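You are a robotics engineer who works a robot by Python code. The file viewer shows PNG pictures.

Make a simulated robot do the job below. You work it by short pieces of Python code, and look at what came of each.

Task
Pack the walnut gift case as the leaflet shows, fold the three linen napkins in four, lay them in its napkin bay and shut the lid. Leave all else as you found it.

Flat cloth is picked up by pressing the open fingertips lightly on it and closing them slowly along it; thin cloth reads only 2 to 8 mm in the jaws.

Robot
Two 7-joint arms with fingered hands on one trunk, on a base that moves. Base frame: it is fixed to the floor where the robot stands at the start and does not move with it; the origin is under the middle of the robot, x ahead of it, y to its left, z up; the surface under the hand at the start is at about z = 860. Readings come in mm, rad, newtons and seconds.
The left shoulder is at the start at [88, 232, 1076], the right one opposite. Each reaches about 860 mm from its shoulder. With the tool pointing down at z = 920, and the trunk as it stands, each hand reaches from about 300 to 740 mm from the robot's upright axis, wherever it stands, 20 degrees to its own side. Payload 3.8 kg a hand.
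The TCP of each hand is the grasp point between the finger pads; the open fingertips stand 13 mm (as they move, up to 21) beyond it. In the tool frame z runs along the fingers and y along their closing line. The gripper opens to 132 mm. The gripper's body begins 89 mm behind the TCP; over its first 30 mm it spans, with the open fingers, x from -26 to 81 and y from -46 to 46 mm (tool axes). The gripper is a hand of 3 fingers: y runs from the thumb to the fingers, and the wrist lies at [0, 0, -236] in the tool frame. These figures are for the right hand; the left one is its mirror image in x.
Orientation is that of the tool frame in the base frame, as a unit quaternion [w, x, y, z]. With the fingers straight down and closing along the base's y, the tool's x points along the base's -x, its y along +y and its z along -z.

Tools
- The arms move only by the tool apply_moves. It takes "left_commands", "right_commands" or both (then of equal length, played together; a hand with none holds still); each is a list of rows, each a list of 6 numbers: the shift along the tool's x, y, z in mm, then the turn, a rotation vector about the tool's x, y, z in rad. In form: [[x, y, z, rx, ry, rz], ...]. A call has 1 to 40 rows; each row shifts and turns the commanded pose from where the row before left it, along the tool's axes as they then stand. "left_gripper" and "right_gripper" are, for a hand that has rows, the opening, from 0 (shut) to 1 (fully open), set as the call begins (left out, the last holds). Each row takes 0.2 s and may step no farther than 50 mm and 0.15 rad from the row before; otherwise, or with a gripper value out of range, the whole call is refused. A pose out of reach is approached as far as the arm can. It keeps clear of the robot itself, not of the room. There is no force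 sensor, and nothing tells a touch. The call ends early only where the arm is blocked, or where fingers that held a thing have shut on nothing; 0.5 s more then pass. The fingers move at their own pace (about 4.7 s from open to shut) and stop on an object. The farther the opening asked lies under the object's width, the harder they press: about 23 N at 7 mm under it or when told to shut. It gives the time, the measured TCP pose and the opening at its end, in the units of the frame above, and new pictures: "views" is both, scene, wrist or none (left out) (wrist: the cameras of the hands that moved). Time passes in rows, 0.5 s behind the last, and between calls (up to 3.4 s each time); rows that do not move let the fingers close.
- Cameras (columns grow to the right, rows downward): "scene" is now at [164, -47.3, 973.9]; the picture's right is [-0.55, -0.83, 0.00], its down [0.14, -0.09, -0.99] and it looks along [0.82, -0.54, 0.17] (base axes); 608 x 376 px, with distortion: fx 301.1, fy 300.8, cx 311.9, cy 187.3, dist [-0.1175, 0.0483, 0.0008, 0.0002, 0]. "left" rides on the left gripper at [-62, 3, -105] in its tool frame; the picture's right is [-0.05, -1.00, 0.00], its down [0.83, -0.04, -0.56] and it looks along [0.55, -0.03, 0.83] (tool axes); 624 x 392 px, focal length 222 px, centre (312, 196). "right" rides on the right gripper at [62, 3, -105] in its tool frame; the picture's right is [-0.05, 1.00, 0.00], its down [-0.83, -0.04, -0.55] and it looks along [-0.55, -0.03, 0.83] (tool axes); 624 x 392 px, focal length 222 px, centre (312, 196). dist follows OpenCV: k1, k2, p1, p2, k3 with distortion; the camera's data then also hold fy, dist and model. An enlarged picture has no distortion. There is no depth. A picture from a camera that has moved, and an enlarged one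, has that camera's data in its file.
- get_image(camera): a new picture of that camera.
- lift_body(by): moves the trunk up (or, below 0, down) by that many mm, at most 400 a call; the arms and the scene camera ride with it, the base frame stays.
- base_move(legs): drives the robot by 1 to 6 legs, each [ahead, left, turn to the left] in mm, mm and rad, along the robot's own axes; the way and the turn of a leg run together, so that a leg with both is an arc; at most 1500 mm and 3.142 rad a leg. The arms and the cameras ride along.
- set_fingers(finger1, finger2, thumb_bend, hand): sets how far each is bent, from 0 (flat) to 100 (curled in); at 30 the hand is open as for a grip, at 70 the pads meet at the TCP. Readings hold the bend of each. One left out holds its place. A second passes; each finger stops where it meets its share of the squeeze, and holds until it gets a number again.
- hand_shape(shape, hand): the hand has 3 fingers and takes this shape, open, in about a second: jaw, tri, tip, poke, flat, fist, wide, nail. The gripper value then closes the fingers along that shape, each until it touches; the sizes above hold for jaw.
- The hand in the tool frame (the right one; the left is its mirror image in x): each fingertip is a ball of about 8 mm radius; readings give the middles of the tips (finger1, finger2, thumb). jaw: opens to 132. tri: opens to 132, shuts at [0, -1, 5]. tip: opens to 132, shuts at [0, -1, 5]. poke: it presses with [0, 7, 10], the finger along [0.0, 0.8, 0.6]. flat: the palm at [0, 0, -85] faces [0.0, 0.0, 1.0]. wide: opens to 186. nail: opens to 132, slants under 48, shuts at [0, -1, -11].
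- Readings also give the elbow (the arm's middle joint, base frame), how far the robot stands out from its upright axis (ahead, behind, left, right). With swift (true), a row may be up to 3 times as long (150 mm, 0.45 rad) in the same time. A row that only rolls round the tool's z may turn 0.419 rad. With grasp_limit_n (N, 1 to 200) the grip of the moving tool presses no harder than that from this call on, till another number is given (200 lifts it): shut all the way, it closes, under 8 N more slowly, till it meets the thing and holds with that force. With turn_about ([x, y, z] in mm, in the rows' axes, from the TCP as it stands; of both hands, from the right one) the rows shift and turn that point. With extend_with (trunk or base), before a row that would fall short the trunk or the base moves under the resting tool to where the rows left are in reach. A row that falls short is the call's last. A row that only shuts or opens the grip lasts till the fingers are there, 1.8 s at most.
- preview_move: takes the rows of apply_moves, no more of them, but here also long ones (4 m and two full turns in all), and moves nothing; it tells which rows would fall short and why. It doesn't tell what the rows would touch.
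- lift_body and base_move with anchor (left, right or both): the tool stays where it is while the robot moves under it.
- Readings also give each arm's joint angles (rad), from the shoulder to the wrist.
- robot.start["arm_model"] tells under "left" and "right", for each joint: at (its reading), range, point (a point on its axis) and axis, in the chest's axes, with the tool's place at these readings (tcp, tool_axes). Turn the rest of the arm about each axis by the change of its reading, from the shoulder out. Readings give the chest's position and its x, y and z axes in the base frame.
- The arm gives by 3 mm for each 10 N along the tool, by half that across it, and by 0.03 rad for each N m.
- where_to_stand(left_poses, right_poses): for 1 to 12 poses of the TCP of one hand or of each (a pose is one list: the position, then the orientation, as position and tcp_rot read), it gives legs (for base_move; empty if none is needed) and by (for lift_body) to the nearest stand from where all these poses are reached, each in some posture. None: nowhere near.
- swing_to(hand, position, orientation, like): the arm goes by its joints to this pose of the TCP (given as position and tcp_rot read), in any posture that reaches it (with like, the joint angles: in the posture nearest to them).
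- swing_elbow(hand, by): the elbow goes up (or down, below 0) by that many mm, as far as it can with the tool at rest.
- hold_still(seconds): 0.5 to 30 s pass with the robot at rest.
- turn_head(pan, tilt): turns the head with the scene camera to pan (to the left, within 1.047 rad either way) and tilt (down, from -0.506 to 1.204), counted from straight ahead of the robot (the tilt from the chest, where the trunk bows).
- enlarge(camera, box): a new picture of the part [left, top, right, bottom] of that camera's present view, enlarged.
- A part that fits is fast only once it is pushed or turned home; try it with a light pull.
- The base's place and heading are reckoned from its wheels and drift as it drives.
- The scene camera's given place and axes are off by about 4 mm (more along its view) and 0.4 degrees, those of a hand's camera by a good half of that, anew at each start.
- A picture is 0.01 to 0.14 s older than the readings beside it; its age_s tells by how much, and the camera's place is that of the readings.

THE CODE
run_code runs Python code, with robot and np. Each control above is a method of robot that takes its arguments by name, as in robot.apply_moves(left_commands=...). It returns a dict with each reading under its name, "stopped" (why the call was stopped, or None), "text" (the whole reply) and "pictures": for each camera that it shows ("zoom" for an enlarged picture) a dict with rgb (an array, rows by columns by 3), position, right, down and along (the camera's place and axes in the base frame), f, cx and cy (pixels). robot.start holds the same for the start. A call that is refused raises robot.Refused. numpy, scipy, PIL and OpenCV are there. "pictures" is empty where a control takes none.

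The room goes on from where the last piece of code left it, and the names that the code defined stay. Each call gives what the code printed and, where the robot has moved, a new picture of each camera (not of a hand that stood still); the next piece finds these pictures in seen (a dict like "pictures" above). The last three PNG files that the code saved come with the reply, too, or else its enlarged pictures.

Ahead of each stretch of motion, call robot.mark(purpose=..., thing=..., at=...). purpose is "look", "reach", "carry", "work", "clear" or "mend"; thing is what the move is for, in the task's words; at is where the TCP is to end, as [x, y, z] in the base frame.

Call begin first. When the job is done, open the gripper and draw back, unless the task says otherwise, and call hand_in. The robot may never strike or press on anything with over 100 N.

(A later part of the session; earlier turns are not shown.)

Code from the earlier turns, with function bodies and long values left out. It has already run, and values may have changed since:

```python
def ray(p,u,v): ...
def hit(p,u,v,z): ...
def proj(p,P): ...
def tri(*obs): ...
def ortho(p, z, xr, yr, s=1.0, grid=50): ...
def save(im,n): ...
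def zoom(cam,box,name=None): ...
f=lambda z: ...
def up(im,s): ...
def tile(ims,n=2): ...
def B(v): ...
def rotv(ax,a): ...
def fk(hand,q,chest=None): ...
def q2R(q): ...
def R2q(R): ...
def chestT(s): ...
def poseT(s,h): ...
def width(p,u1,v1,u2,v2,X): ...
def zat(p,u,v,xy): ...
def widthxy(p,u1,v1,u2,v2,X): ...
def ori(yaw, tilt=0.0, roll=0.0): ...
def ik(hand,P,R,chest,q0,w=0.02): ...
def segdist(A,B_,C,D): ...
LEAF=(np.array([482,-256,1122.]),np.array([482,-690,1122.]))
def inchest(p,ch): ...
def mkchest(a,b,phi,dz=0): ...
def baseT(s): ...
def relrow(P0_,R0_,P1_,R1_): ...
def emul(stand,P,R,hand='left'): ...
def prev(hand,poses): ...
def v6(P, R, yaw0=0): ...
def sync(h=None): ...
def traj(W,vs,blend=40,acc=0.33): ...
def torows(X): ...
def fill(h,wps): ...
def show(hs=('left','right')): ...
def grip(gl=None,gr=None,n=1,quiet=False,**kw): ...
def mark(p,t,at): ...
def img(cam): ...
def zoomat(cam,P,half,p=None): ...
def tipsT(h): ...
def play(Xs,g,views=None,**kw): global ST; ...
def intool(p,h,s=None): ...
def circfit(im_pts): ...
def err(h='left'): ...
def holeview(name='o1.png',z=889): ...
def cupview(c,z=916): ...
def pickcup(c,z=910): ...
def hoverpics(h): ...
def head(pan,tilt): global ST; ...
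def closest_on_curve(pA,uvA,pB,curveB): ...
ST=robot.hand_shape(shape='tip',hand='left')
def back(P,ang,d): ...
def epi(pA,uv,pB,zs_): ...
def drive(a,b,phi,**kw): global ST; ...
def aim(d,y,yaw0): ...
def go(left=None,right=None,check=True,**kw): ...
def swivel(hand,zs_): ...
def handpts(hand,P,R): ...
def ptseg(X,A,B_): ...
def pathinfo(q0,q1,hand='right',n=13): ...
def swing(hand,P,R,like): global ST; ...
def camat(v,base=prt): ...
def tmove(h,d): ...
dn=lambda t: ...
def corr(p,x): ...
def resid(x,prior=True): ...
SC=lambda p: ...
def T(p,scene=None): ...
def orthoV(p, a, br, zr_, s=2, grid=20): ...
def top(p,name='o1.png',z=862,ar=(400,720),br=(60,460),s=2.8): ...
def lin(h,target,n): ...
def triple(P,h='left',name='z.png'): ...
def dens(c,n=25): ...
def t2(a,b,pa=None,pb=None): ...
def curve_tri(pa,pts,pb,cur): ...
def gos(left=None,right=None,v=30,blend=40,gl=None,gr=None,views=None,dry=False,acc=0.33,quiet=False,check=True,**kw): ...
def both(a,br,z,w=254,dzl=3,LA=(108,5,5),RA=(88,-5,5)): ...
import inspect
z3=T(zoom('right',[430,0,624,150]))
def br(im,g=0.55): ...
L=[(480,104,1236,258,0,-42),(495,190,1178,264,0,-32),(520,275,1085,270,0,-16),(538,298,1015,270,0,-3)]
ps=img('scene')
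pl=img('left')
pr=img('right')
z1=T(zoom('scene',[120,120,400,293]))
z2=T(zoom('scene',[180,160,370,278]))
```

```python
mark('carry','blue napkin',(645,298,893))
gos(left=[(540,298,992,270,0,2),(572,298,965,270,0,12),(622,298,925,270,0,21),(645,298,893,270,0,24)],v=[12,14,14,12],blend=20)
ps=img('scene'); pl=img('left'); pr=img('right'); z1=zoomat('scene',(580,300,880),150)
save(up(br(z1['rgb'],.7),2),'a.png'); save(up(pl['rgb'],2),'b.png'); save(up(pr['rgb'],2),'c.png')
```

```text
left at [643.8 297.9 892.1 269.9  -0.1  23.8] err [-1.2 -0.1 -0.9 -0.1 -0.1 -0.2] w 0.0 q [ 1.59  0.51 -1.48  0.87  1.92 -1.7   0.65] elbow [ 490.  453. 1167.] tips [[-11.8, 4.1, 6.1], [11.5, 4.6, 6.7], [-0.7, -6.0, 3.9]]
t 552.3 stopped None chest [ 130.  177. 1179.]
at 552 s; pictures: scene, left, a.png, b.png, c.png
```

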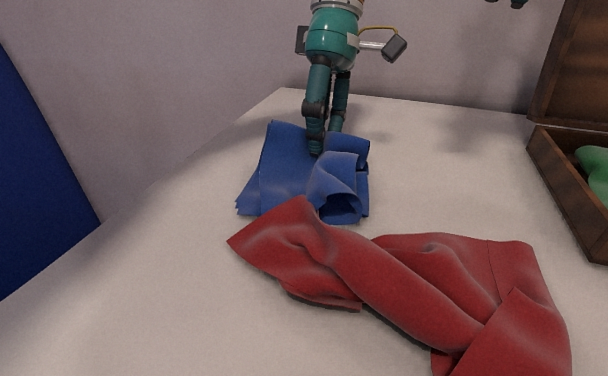

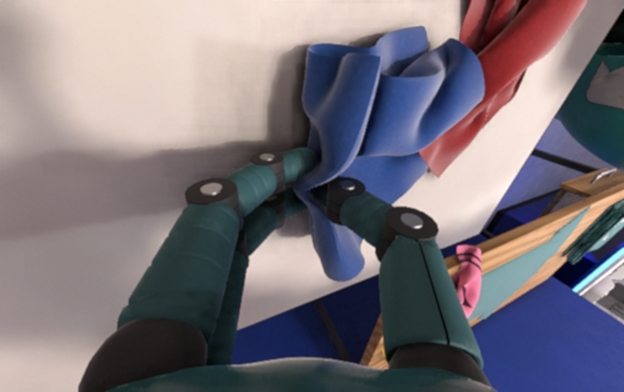

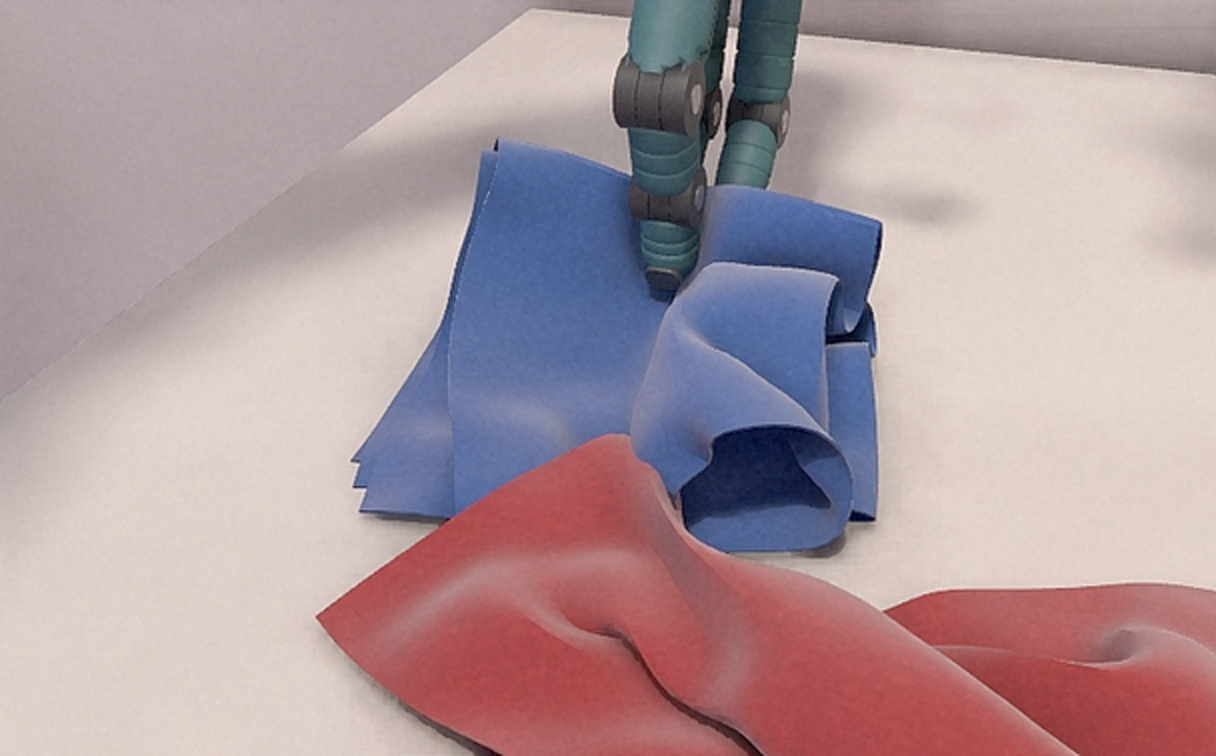

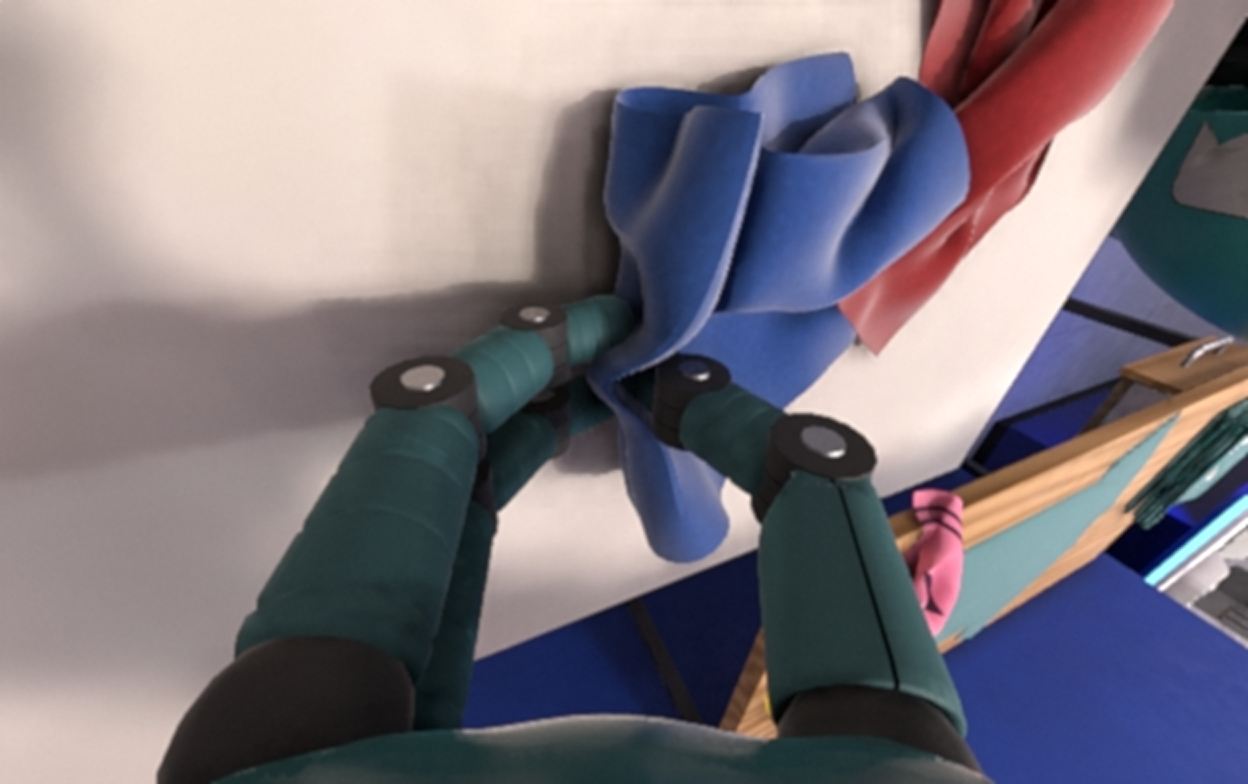

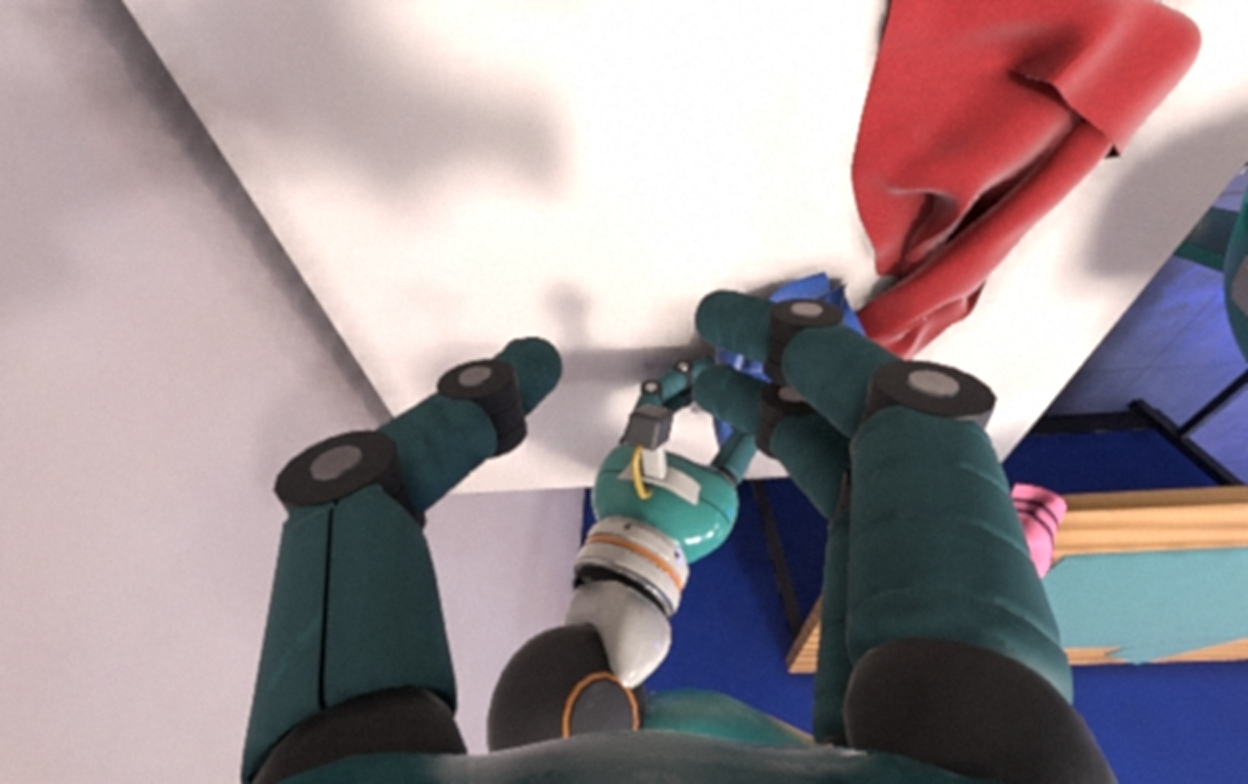

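```python
mark('clear','blue napkin',(690,294,895))
play({'left':lin('left',(675,294,892,270,0,12),7)},{'left':34}); show(['left'])
ps=img('scene'); pl=img('left'); z1=zoomat('scene',(590,300,880),130)
save(up(br(z1['rgb'],.7),2),'a.png'); save(up(pl['rgb'],2),'b.png')
```

```text
left at [674.2 293.8 891.3 269.9   0.   12. ] err [-0.8 -0.2 -0.7 -0.1  0.   0. ] w 34.0 q [ 1.63  0.58 -1.51  1.02  1.83 -1.51  0.72] elbow [ 489.  470. 1183.] tips [[-12.1, 25.4, 5.4], [11.7, 24.7, 4.6], [-0.1, -26.9, 4.7]]
t 554.1 stopped None chest [ 131.  177. 1179.]
at 554 s; pictures: scene, left, a.png, b.png
```

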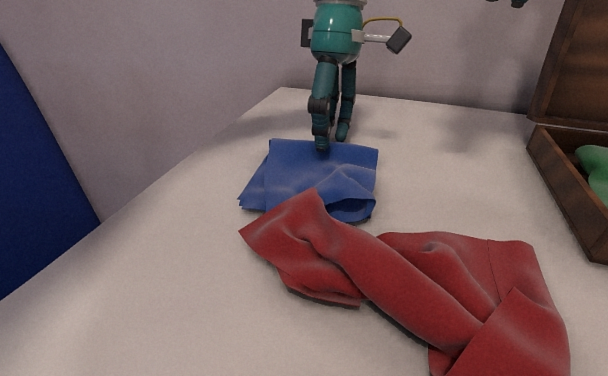

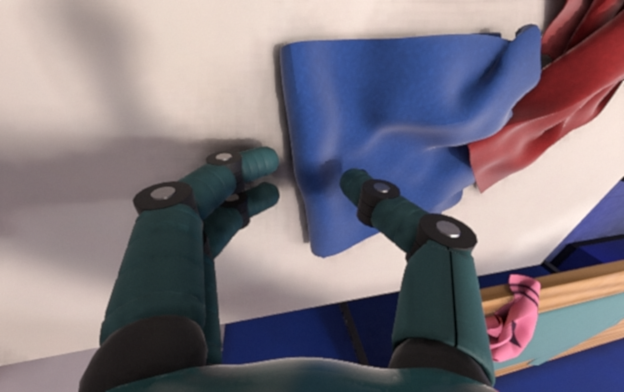

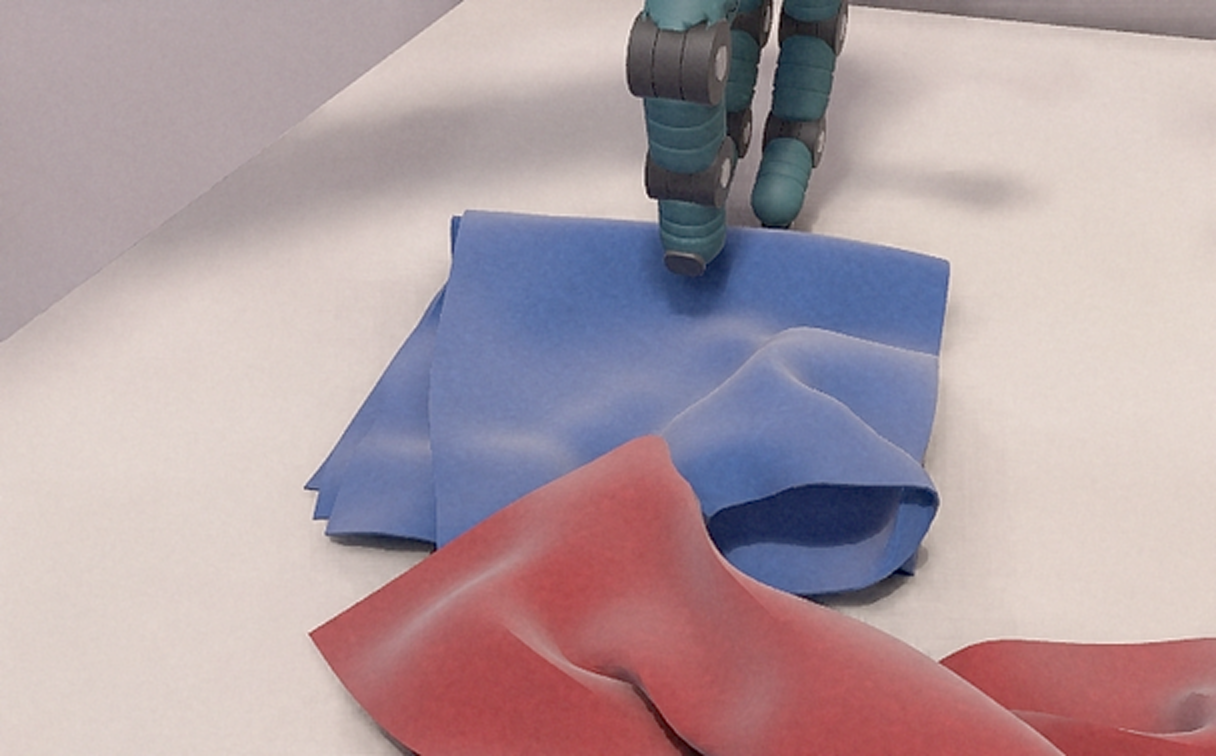

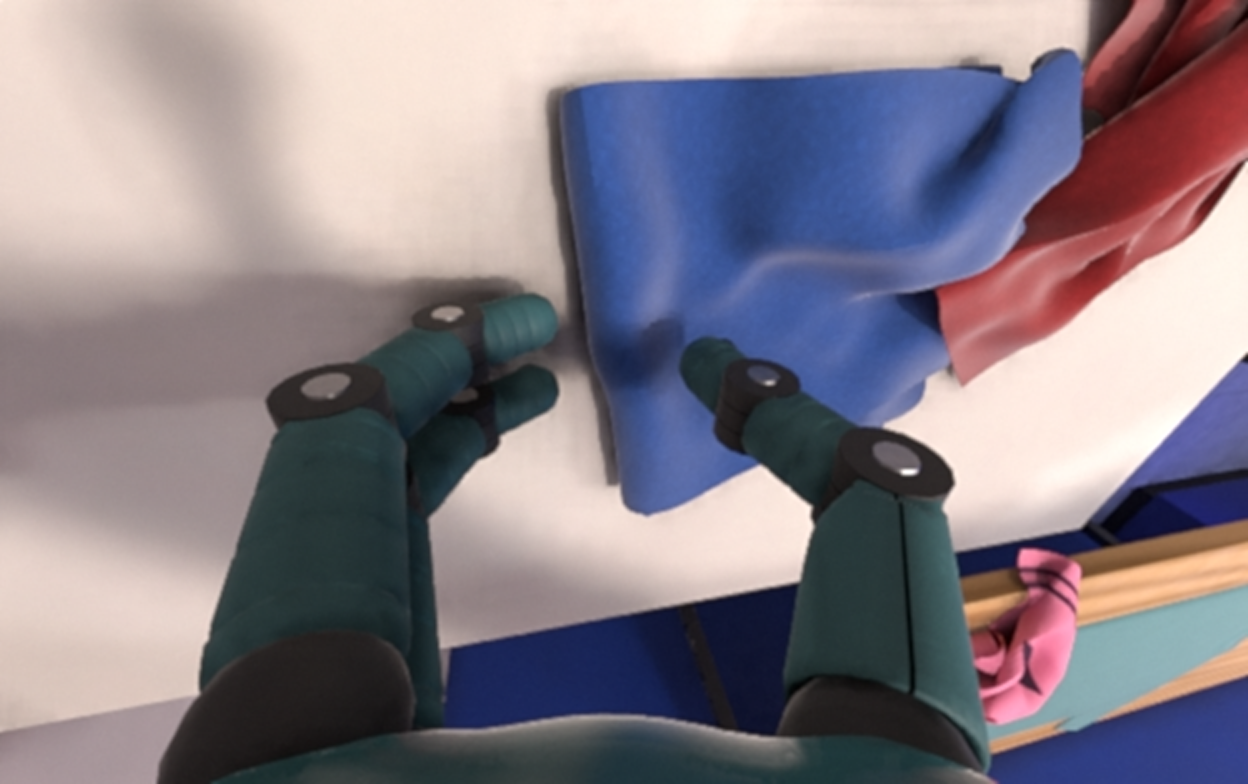

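```python
head(0.0,0.85)
ps=img('scene'); pr=img('right')
save(up(br(ps['rgb'],.7),2),'a.png'); save(tile([ortho(br_ if False else ps,868,(330,720),(0,450),1.7),ortho(pr,868,(330,720),(0,450),1.7)],2),'b.png')
```

```text
head [0.002, 0.85] [ 328.93  181.2  1041.36] [ 0.66  0.01 -0.75]
at 555 s; pictures: scene, a.png, b.png
```

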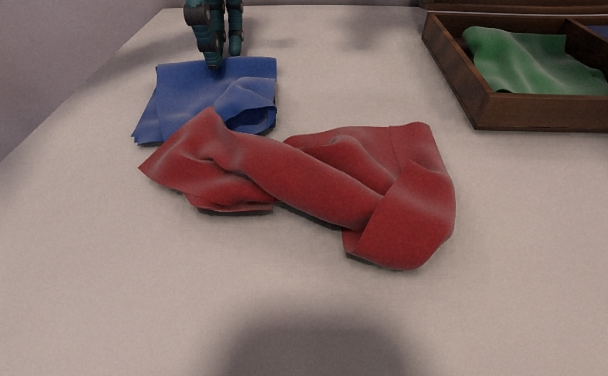

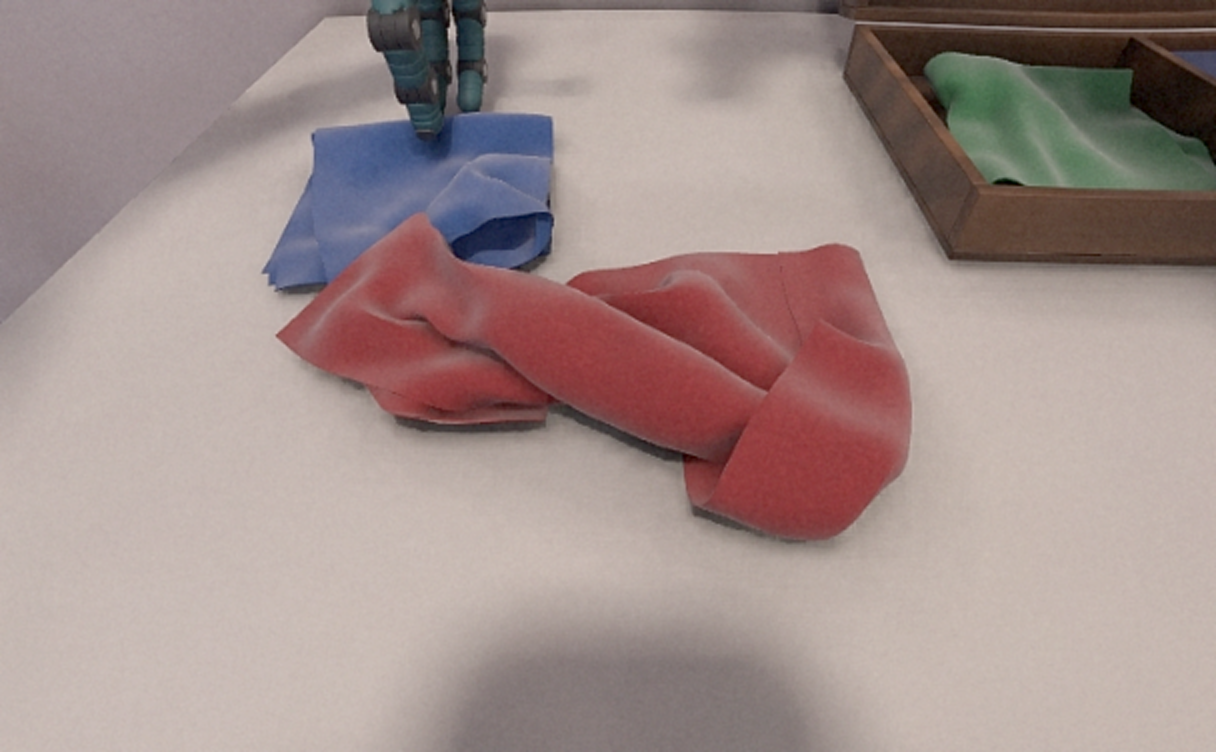

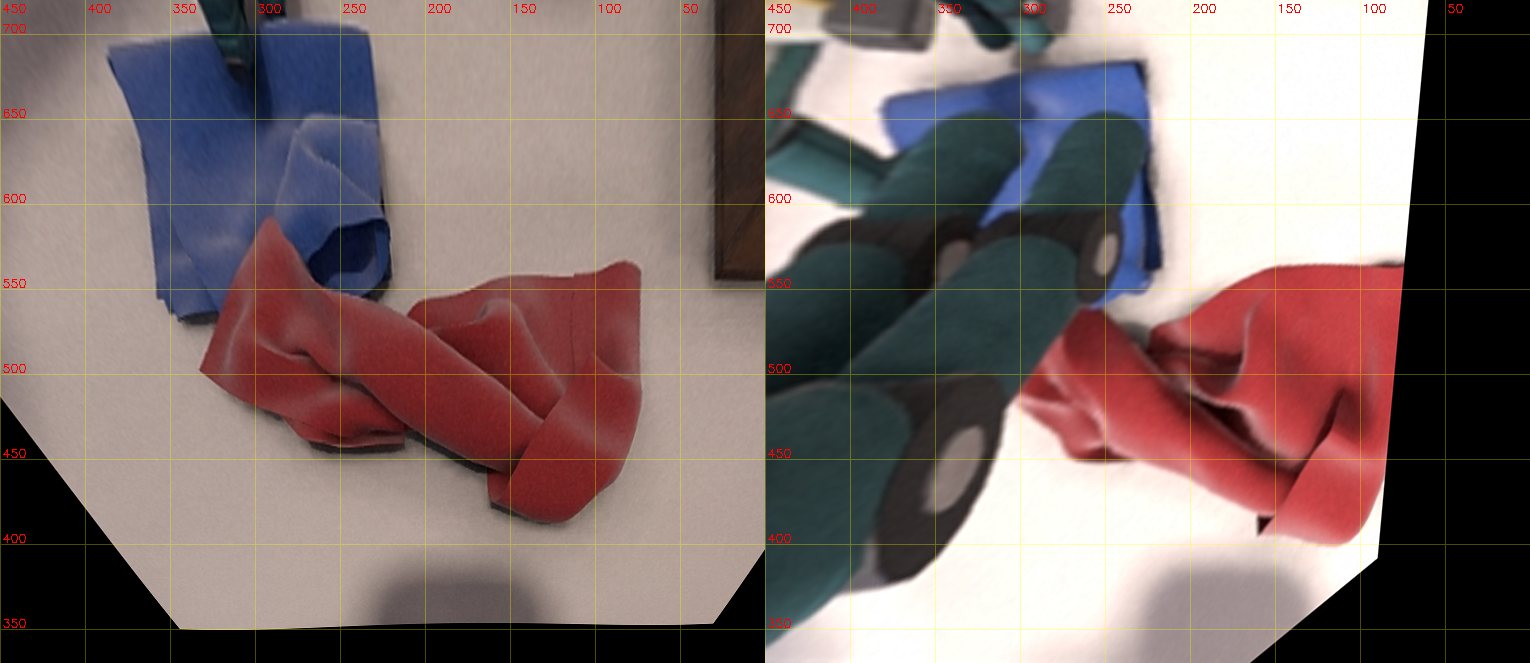

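```python
zs=T(zoom('scene',[280,110,540,271])); zr=T(zoom('right',[410,0,624,134]))
save(up(br(zs['rgb'],.65),2),'a.png'); save(up(br(zr['rgb'],1),2),'b.png')
```

```text
at 555 s; pictures: a.png, b.png
```

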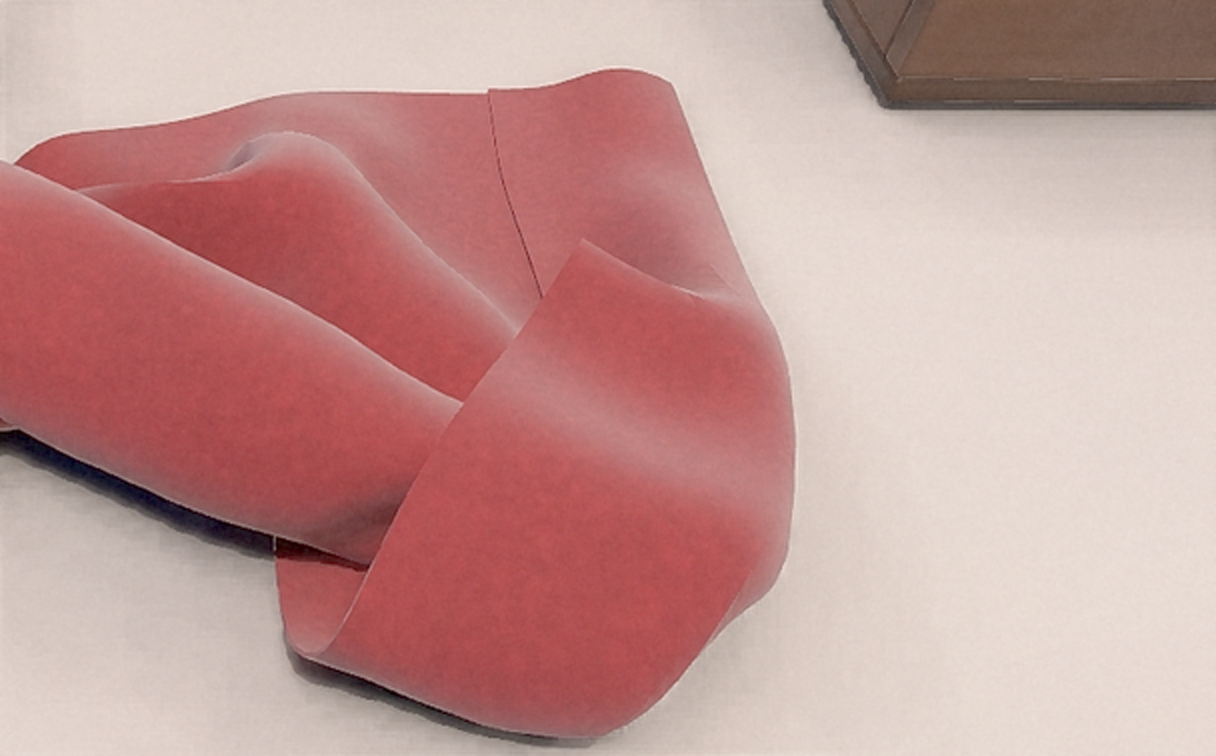

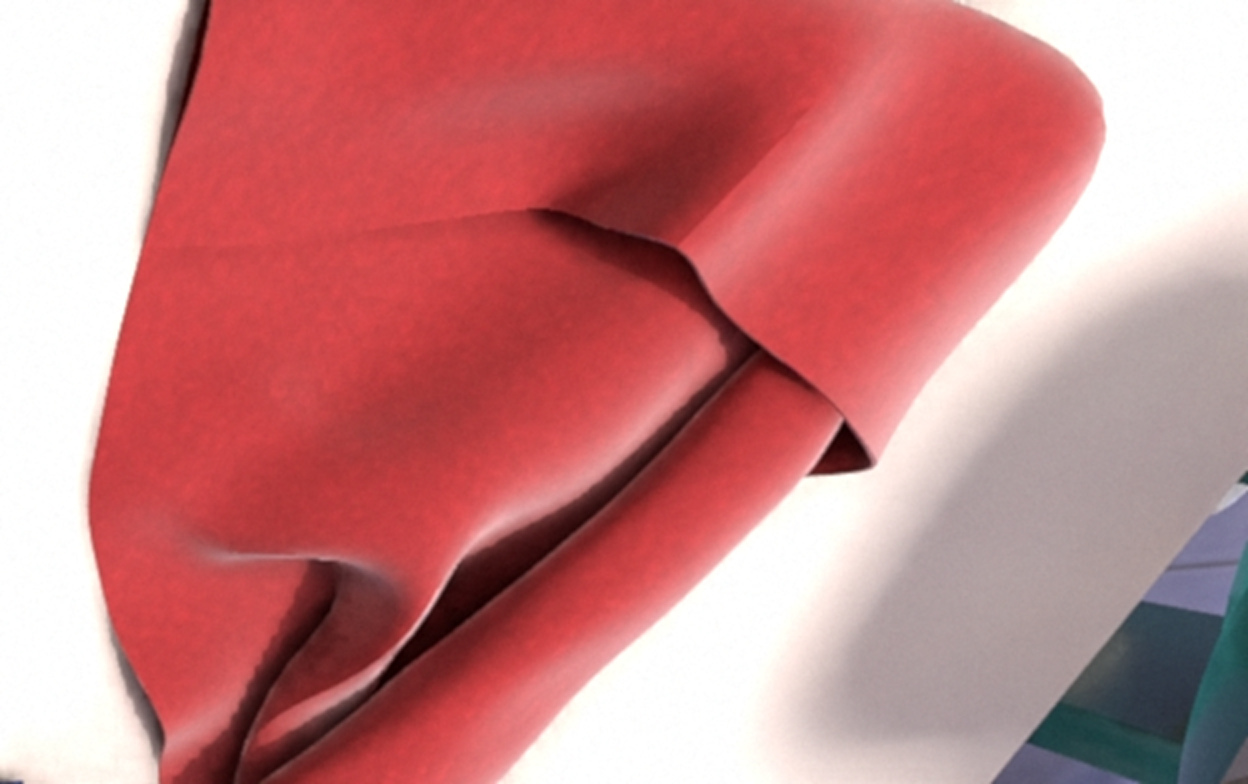

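```python
hemR=[(145,246),(330,235),(535,208),(600,228),(680,247),(720,305),(765,350),(843,418),(875,463),(808,474)]
print(t2((583,238),(680,247),zs,zr), t2((488,90),(145,246),zs,zr), t2((705,297),(808,112),zs,zr))
H=curve_tri(zs,[(495,160),(520,230),(541,295),(583,238),(520,332),(465,402),(410,485),(370,568),(335,645),(305,657),(280,600)],zr,hemR)
```

```text
(array([486.04, 112.41, 893.08]), [0.8, 0.8]) (array([562.54, 110.12, 864.44]), [0.9, 0.9]) (array([474.67,  95.53, 891.37]), [0.5, 0.5])
(495, 160) [465. 137. 927.] 0.0
(520, 230) [467. 131. 913.] 0.0
(541, 295) [472. 123. 894.] 0.0
(583, 238) [495. 109. 885.] 0.0
(520, 332) [465. 127. 893.] 0.0
(465, 402) [505. 118. 829.] 0.0
(410, 485) [507. 125. 797.] 0.1
(370, 568) [427. 153. 888.] 0.1
(335, 645) [500. 136. 737.] 0.0
(305, 657) [421. 160. 873.] 0.7
(280, 600) [427. 161. 878.] 3.5
at 555 s; pictures: none, as the robot has not moved
```

```python
L=[(672,305,950,270,-8,5),(600,430,1005,270,-40,0),(560,480,1010,270,-55,0)]
R=[(660,125,1035,82,-8,0),(520,100,975,62,0,0),(481,96,925,57,0,0)]
Xs=gos(left=L,right=R,v=[26,34,22],blend=40,dry=True)
q=np.array(ST['right_joint angles']); ch=chestT(ST); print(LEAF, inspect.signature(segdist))
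for x in list(Xs['right'][::3])+[np.array([477,98,885,57,0,0])]:
    q,e,er=ik('right',x[:3],ori(*x[3:]),ch,q); J=fk('right',q,ch)[2]; print(x.round(0),q.round(2),round(e,1),J[3].round(0),J[5].round(0))
```

```text
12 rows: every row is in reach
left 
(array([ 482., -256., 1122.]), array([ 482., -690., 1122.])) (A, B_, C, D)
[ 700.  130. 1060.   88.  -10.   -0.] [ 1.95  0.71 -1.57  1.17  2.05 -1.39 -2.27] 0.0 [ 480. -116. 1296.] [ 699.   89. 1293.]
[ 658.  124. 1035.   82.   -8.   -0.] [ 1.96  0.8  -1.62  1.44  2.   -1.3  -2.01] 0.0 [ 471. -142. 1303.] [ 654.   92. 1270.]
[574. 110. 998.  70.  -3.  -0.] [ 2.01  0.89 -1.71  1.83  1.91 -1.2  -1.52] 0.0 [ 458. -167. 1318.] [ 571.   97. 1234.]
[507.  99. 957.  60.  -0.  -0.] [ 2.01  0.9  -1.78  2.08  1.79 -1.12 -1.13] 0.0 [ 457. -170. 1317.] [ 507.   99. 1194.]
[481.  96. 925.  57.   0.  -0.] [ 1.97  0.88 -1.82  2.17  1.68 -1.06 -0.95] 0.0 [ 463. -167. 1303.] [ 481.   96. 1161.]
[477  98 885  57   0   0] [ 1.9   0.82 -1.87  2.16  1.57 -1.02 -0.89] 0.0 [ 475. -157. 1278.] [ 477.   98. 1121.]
at 555 s; pictures: scene
```

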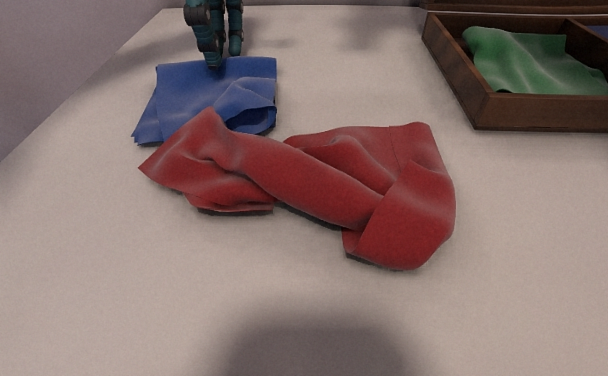

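```python
mark('reach','red napkin',(478,98,886))
gos(left=L,right=R,v=[24,32,20],blend=40,gr=36)
zs=zoomat('scene',(478,100,890),110); zr=zoomat('right',(478,100,890),130); zl=zoomat('left',(478,100,890),60)
save(up(br(zs['rgb'],.65),2),'a.png'); save(up(br(zr['rgb'],.9),2),'b.png'); save(up(br(zl['rgb'],.9),2),'c.png'); print(tipsT('right').round(1))
```

```text
left at [ 559.1  480.2 1009.8  270.   -55.2   -0. ] err [-0.9  0.2 -0.2 -0.  -0.2 -0. ] w 34.0 q [ 1.    1.59 -1.03  1.62  2.66 -1.22 -0.04] elbow [ 272.  722. 1209.] tips [[-12.1, 25.4, 5.4], [11.7, 24.7, 4.6], [-0.1, -26.9, 4.7]]
right at [480.5  97.3 923.6  56.9  -0.3   0.2] err [-0.5  1.3 -1.4 -0.1 -0.3  0.2] w 38.5 q [ 2.    0.86 -1.86  2.17  1.68 -1.03 -0.94] elbow [ 463. -161. 1310.] tips [[12.3, 25.3, 4.9], [-11.7, 26.8, 4.6], [0.2, -28.4, 3.7]]
t 558.4 stopped None chest [ 131.  177. 1179.]
[[452.6 100.8 918.5]
 [464.5 121.7 919. ]
 [504.2  81.6 920. ]]
at 558 s; pictures: scene, right, left, a.png, b.png, c.png
```

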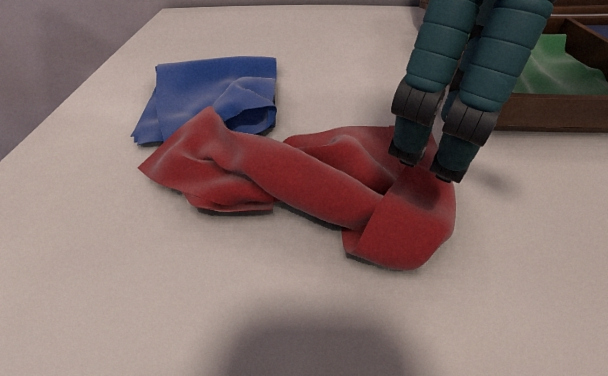

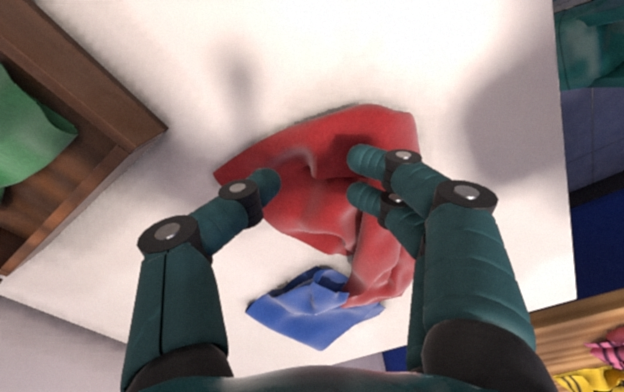

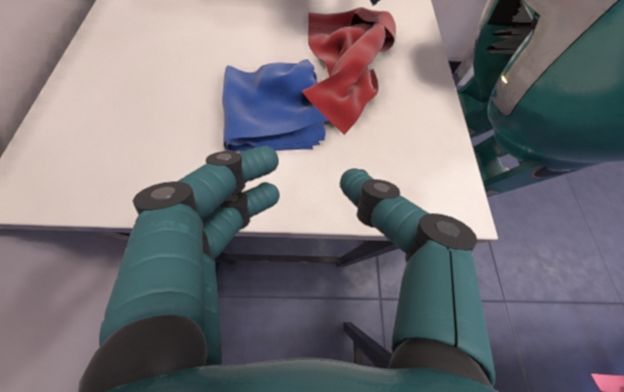

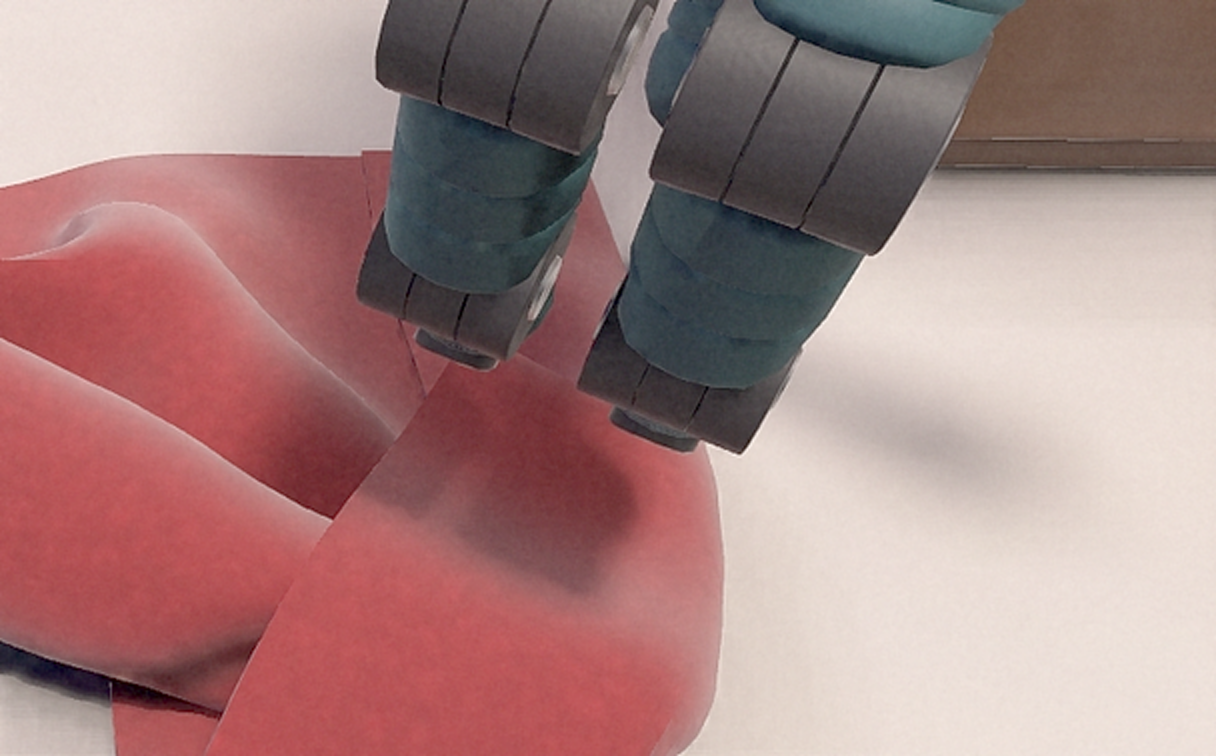

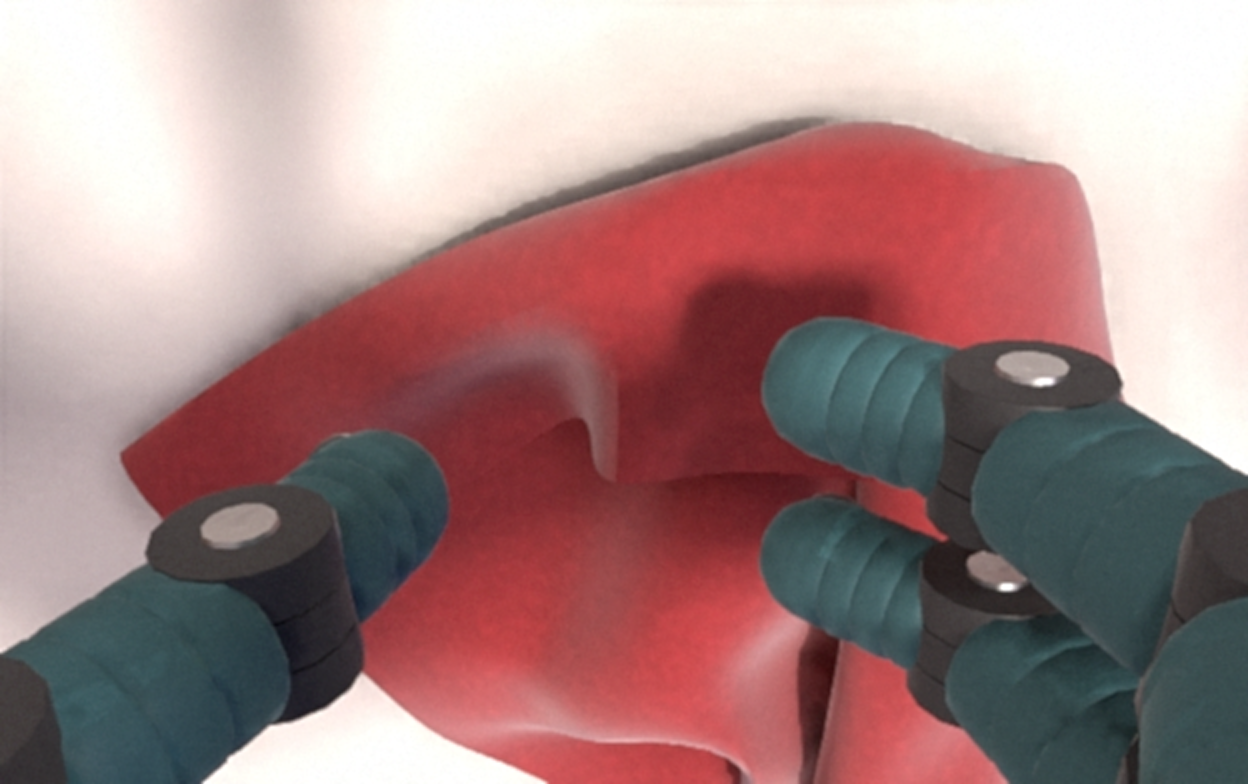

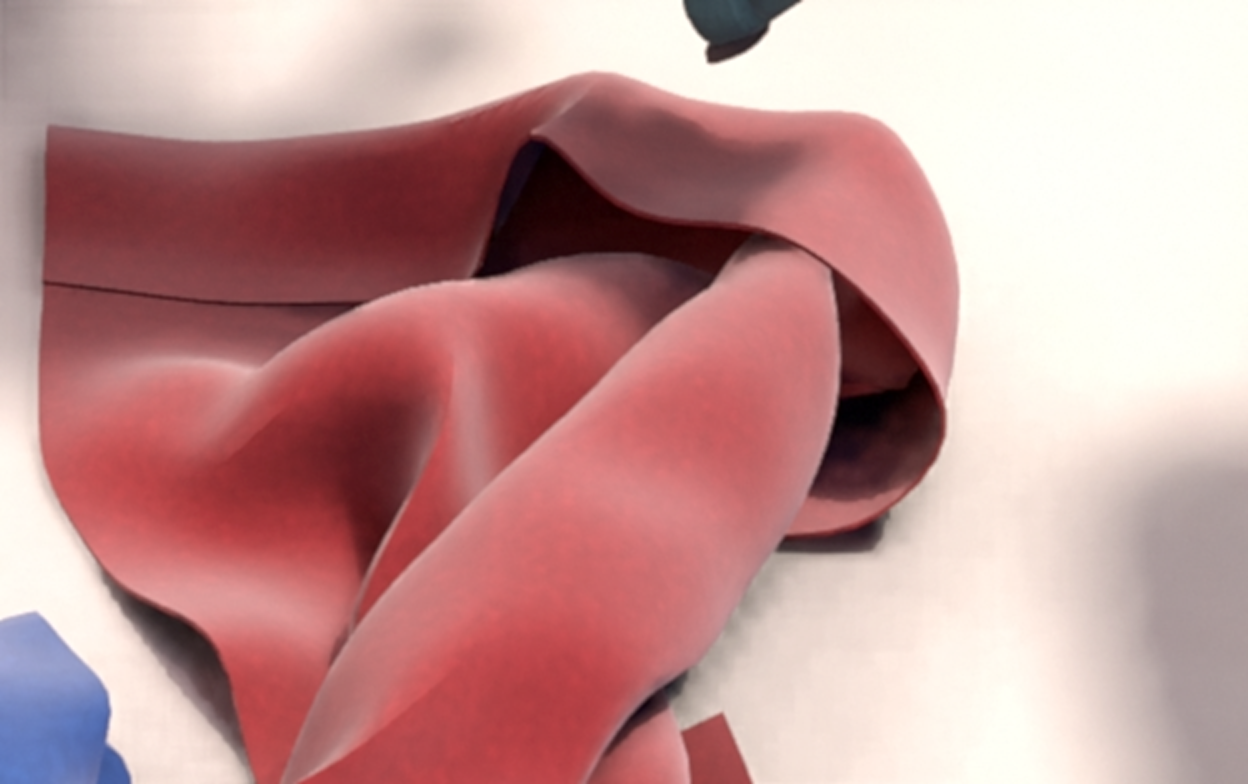

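```python
gos(right=[(482,98,890.5,57,0,0)],v=9,quiet=True)
z0=zoomat('left',(478,100,890),45)
X=lin('right',(473,104,890.5),7); X=np.vstack([X,[X[-1]]*2])
play({'right':X},{'right':0}); show(['right'])
zr=zoomat('right',(475,103,890),110); zl=zoomat('left',(478,100,890),45)
save(up(br(z0['rgb'],.9),2),'a.png'); save(up(br(zr['rgb'],.9),2),'b.png'); save(up(br(zl['rgb'],.9),2),'c.png')
```

```text
right at [472.7 104.8 888.7  56.9  -0.3   0.3] err [-0.3  0.8 -1.8 -0.1 -0.3  0.3] w 0.0 q [ 1.93  0.8  -1.89  2.17  1.57 -1.   -0.85] elbow [ 476. -147. 1287.] tips [[11.4, 1.6, 5.2], [-12.0, 4.9, 5.6], [0.3, -4.9, 5.3]]
t 562.2 stopped None chest [ 131.  177. 1179.]
at 563 s; pictures: scene, right, a.png, b.png, c.png
```

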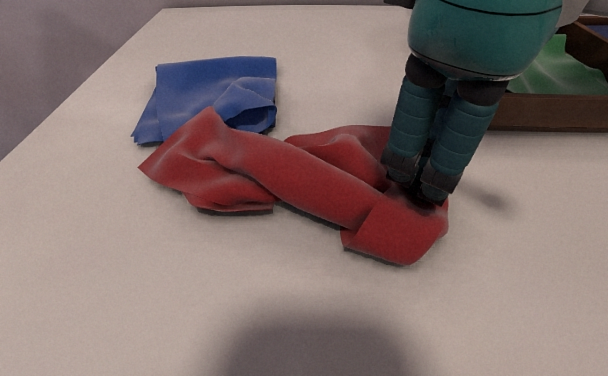

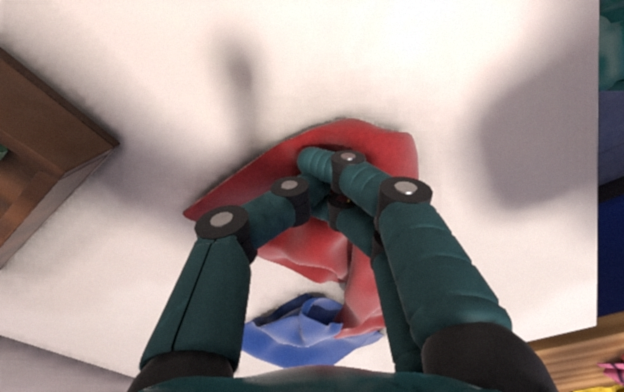

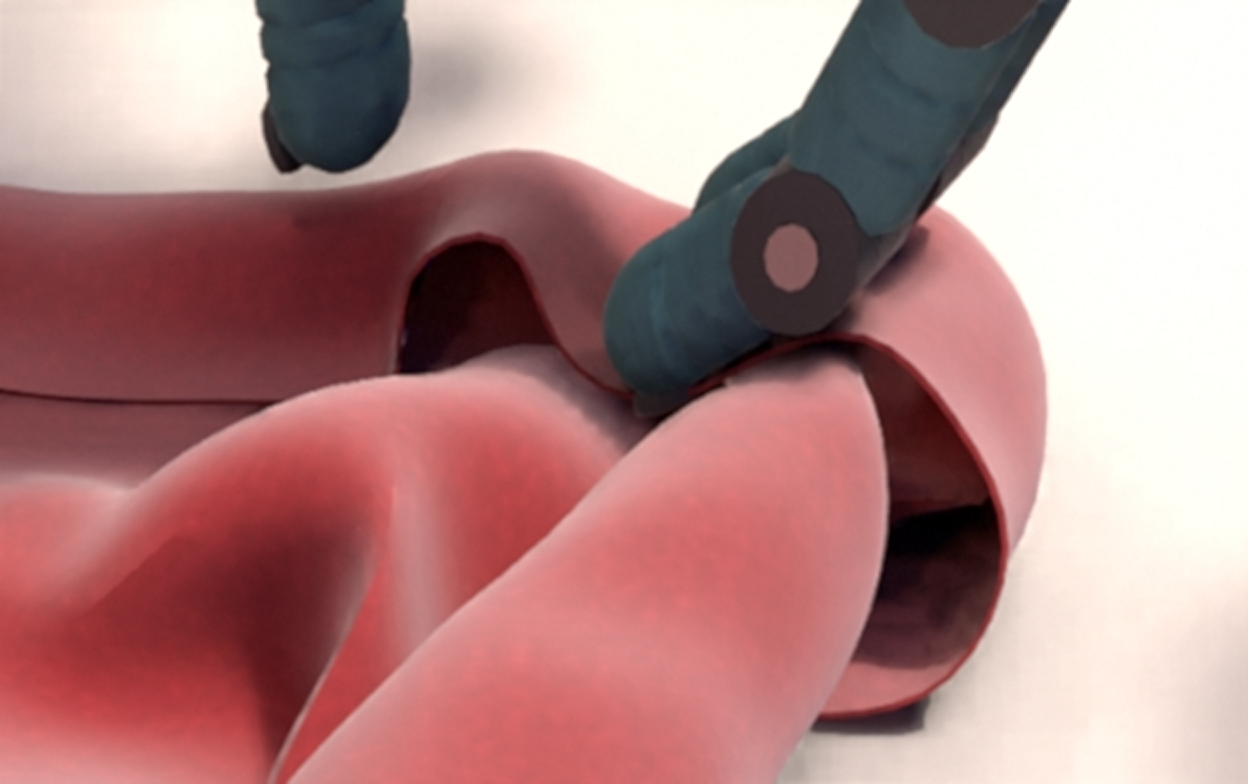

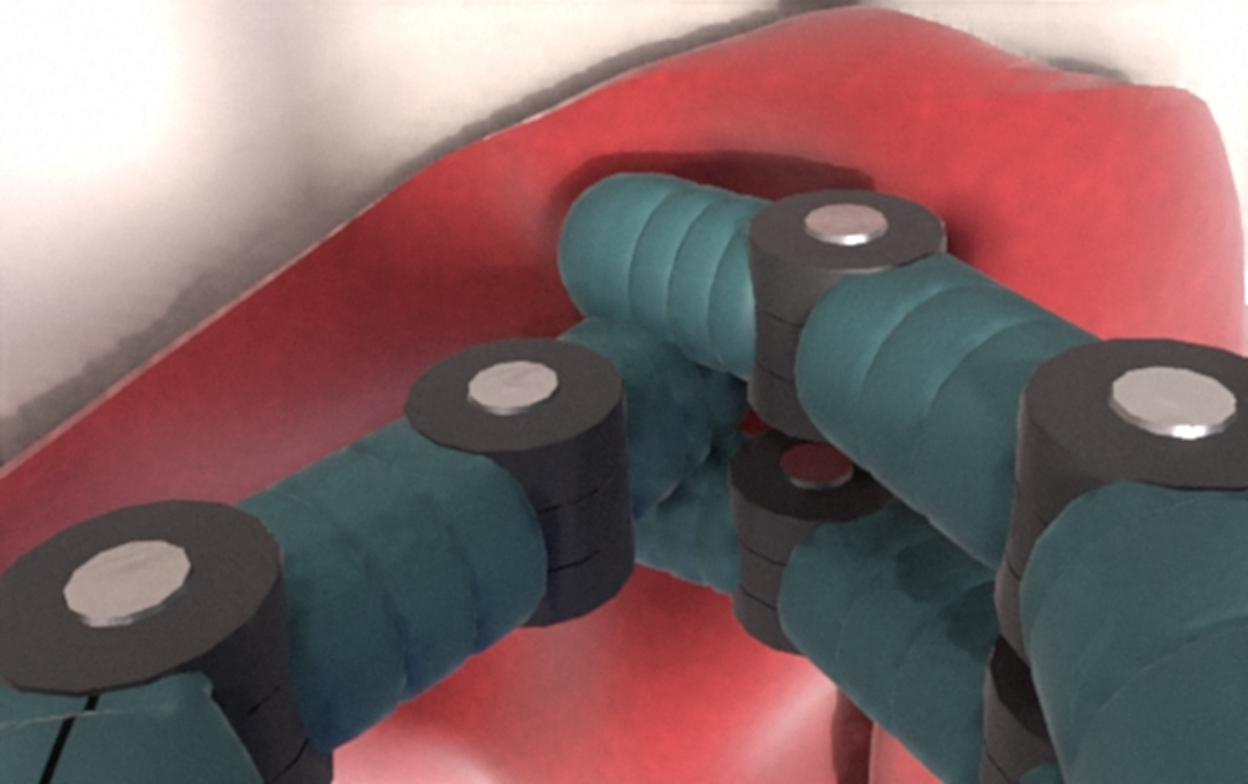

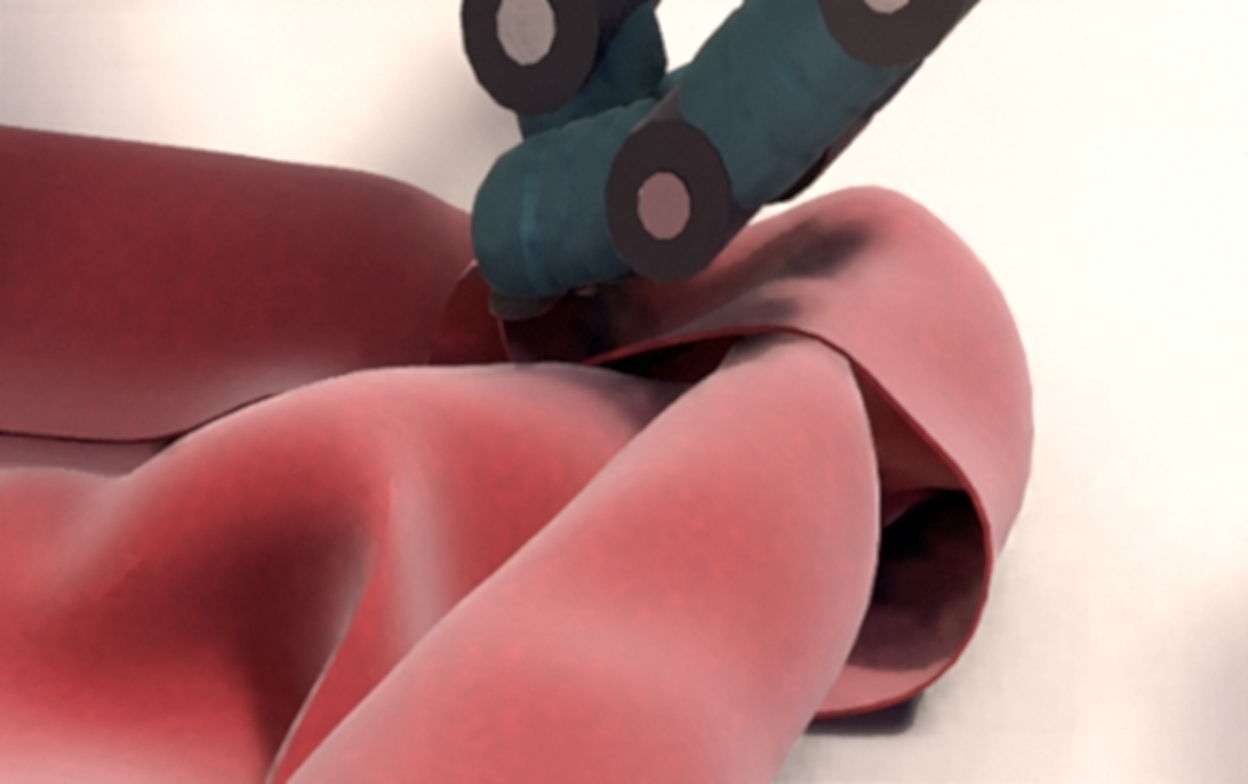

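```python
mark('mend','red napkin',(480,102,882))
play({'right':lin('right',(480,101,910,80,0,0),8)},{'right':44}); show(['right'])
zs=zoomat('scene',(478,100,890),110); zr=zoomat('right',(478,100,885),130); zl=zoomat('left',(478,100,885),55)
save(up(br(zs['rgb'],.65),2),'a.png'); save(up(br(zr['rgb'],.9),2),'b.png'); save(up(br(zl['rgb'],.9),2),'c.png'); print(tipsT('right').round(1))
```

```text
right at [479.3 101.2 908.2  79.8  -0.3   0. ] err [-0.7  0.2 -1.8 -0.2 -0.3  0. ] w 44.0 q [ 1.96  0.84 -1.86  2.16  1.64 -1.02 -1.32] elbow [ 469. -157. 1298.] tips [[12.8, 29.5, 5.0], [-11.9, 30.3, 4.9], [-0.4, -30.9, 3.3]]
t 564.5 stopped None chest [ 131.  177. 1179.]
[[448.   93.9 903.1]
 [451.6 118.3 903.3]
 [509.8  96.2 904.9]]
at 565 s; pictures: scene, right, a.png, b.png, c.png
```

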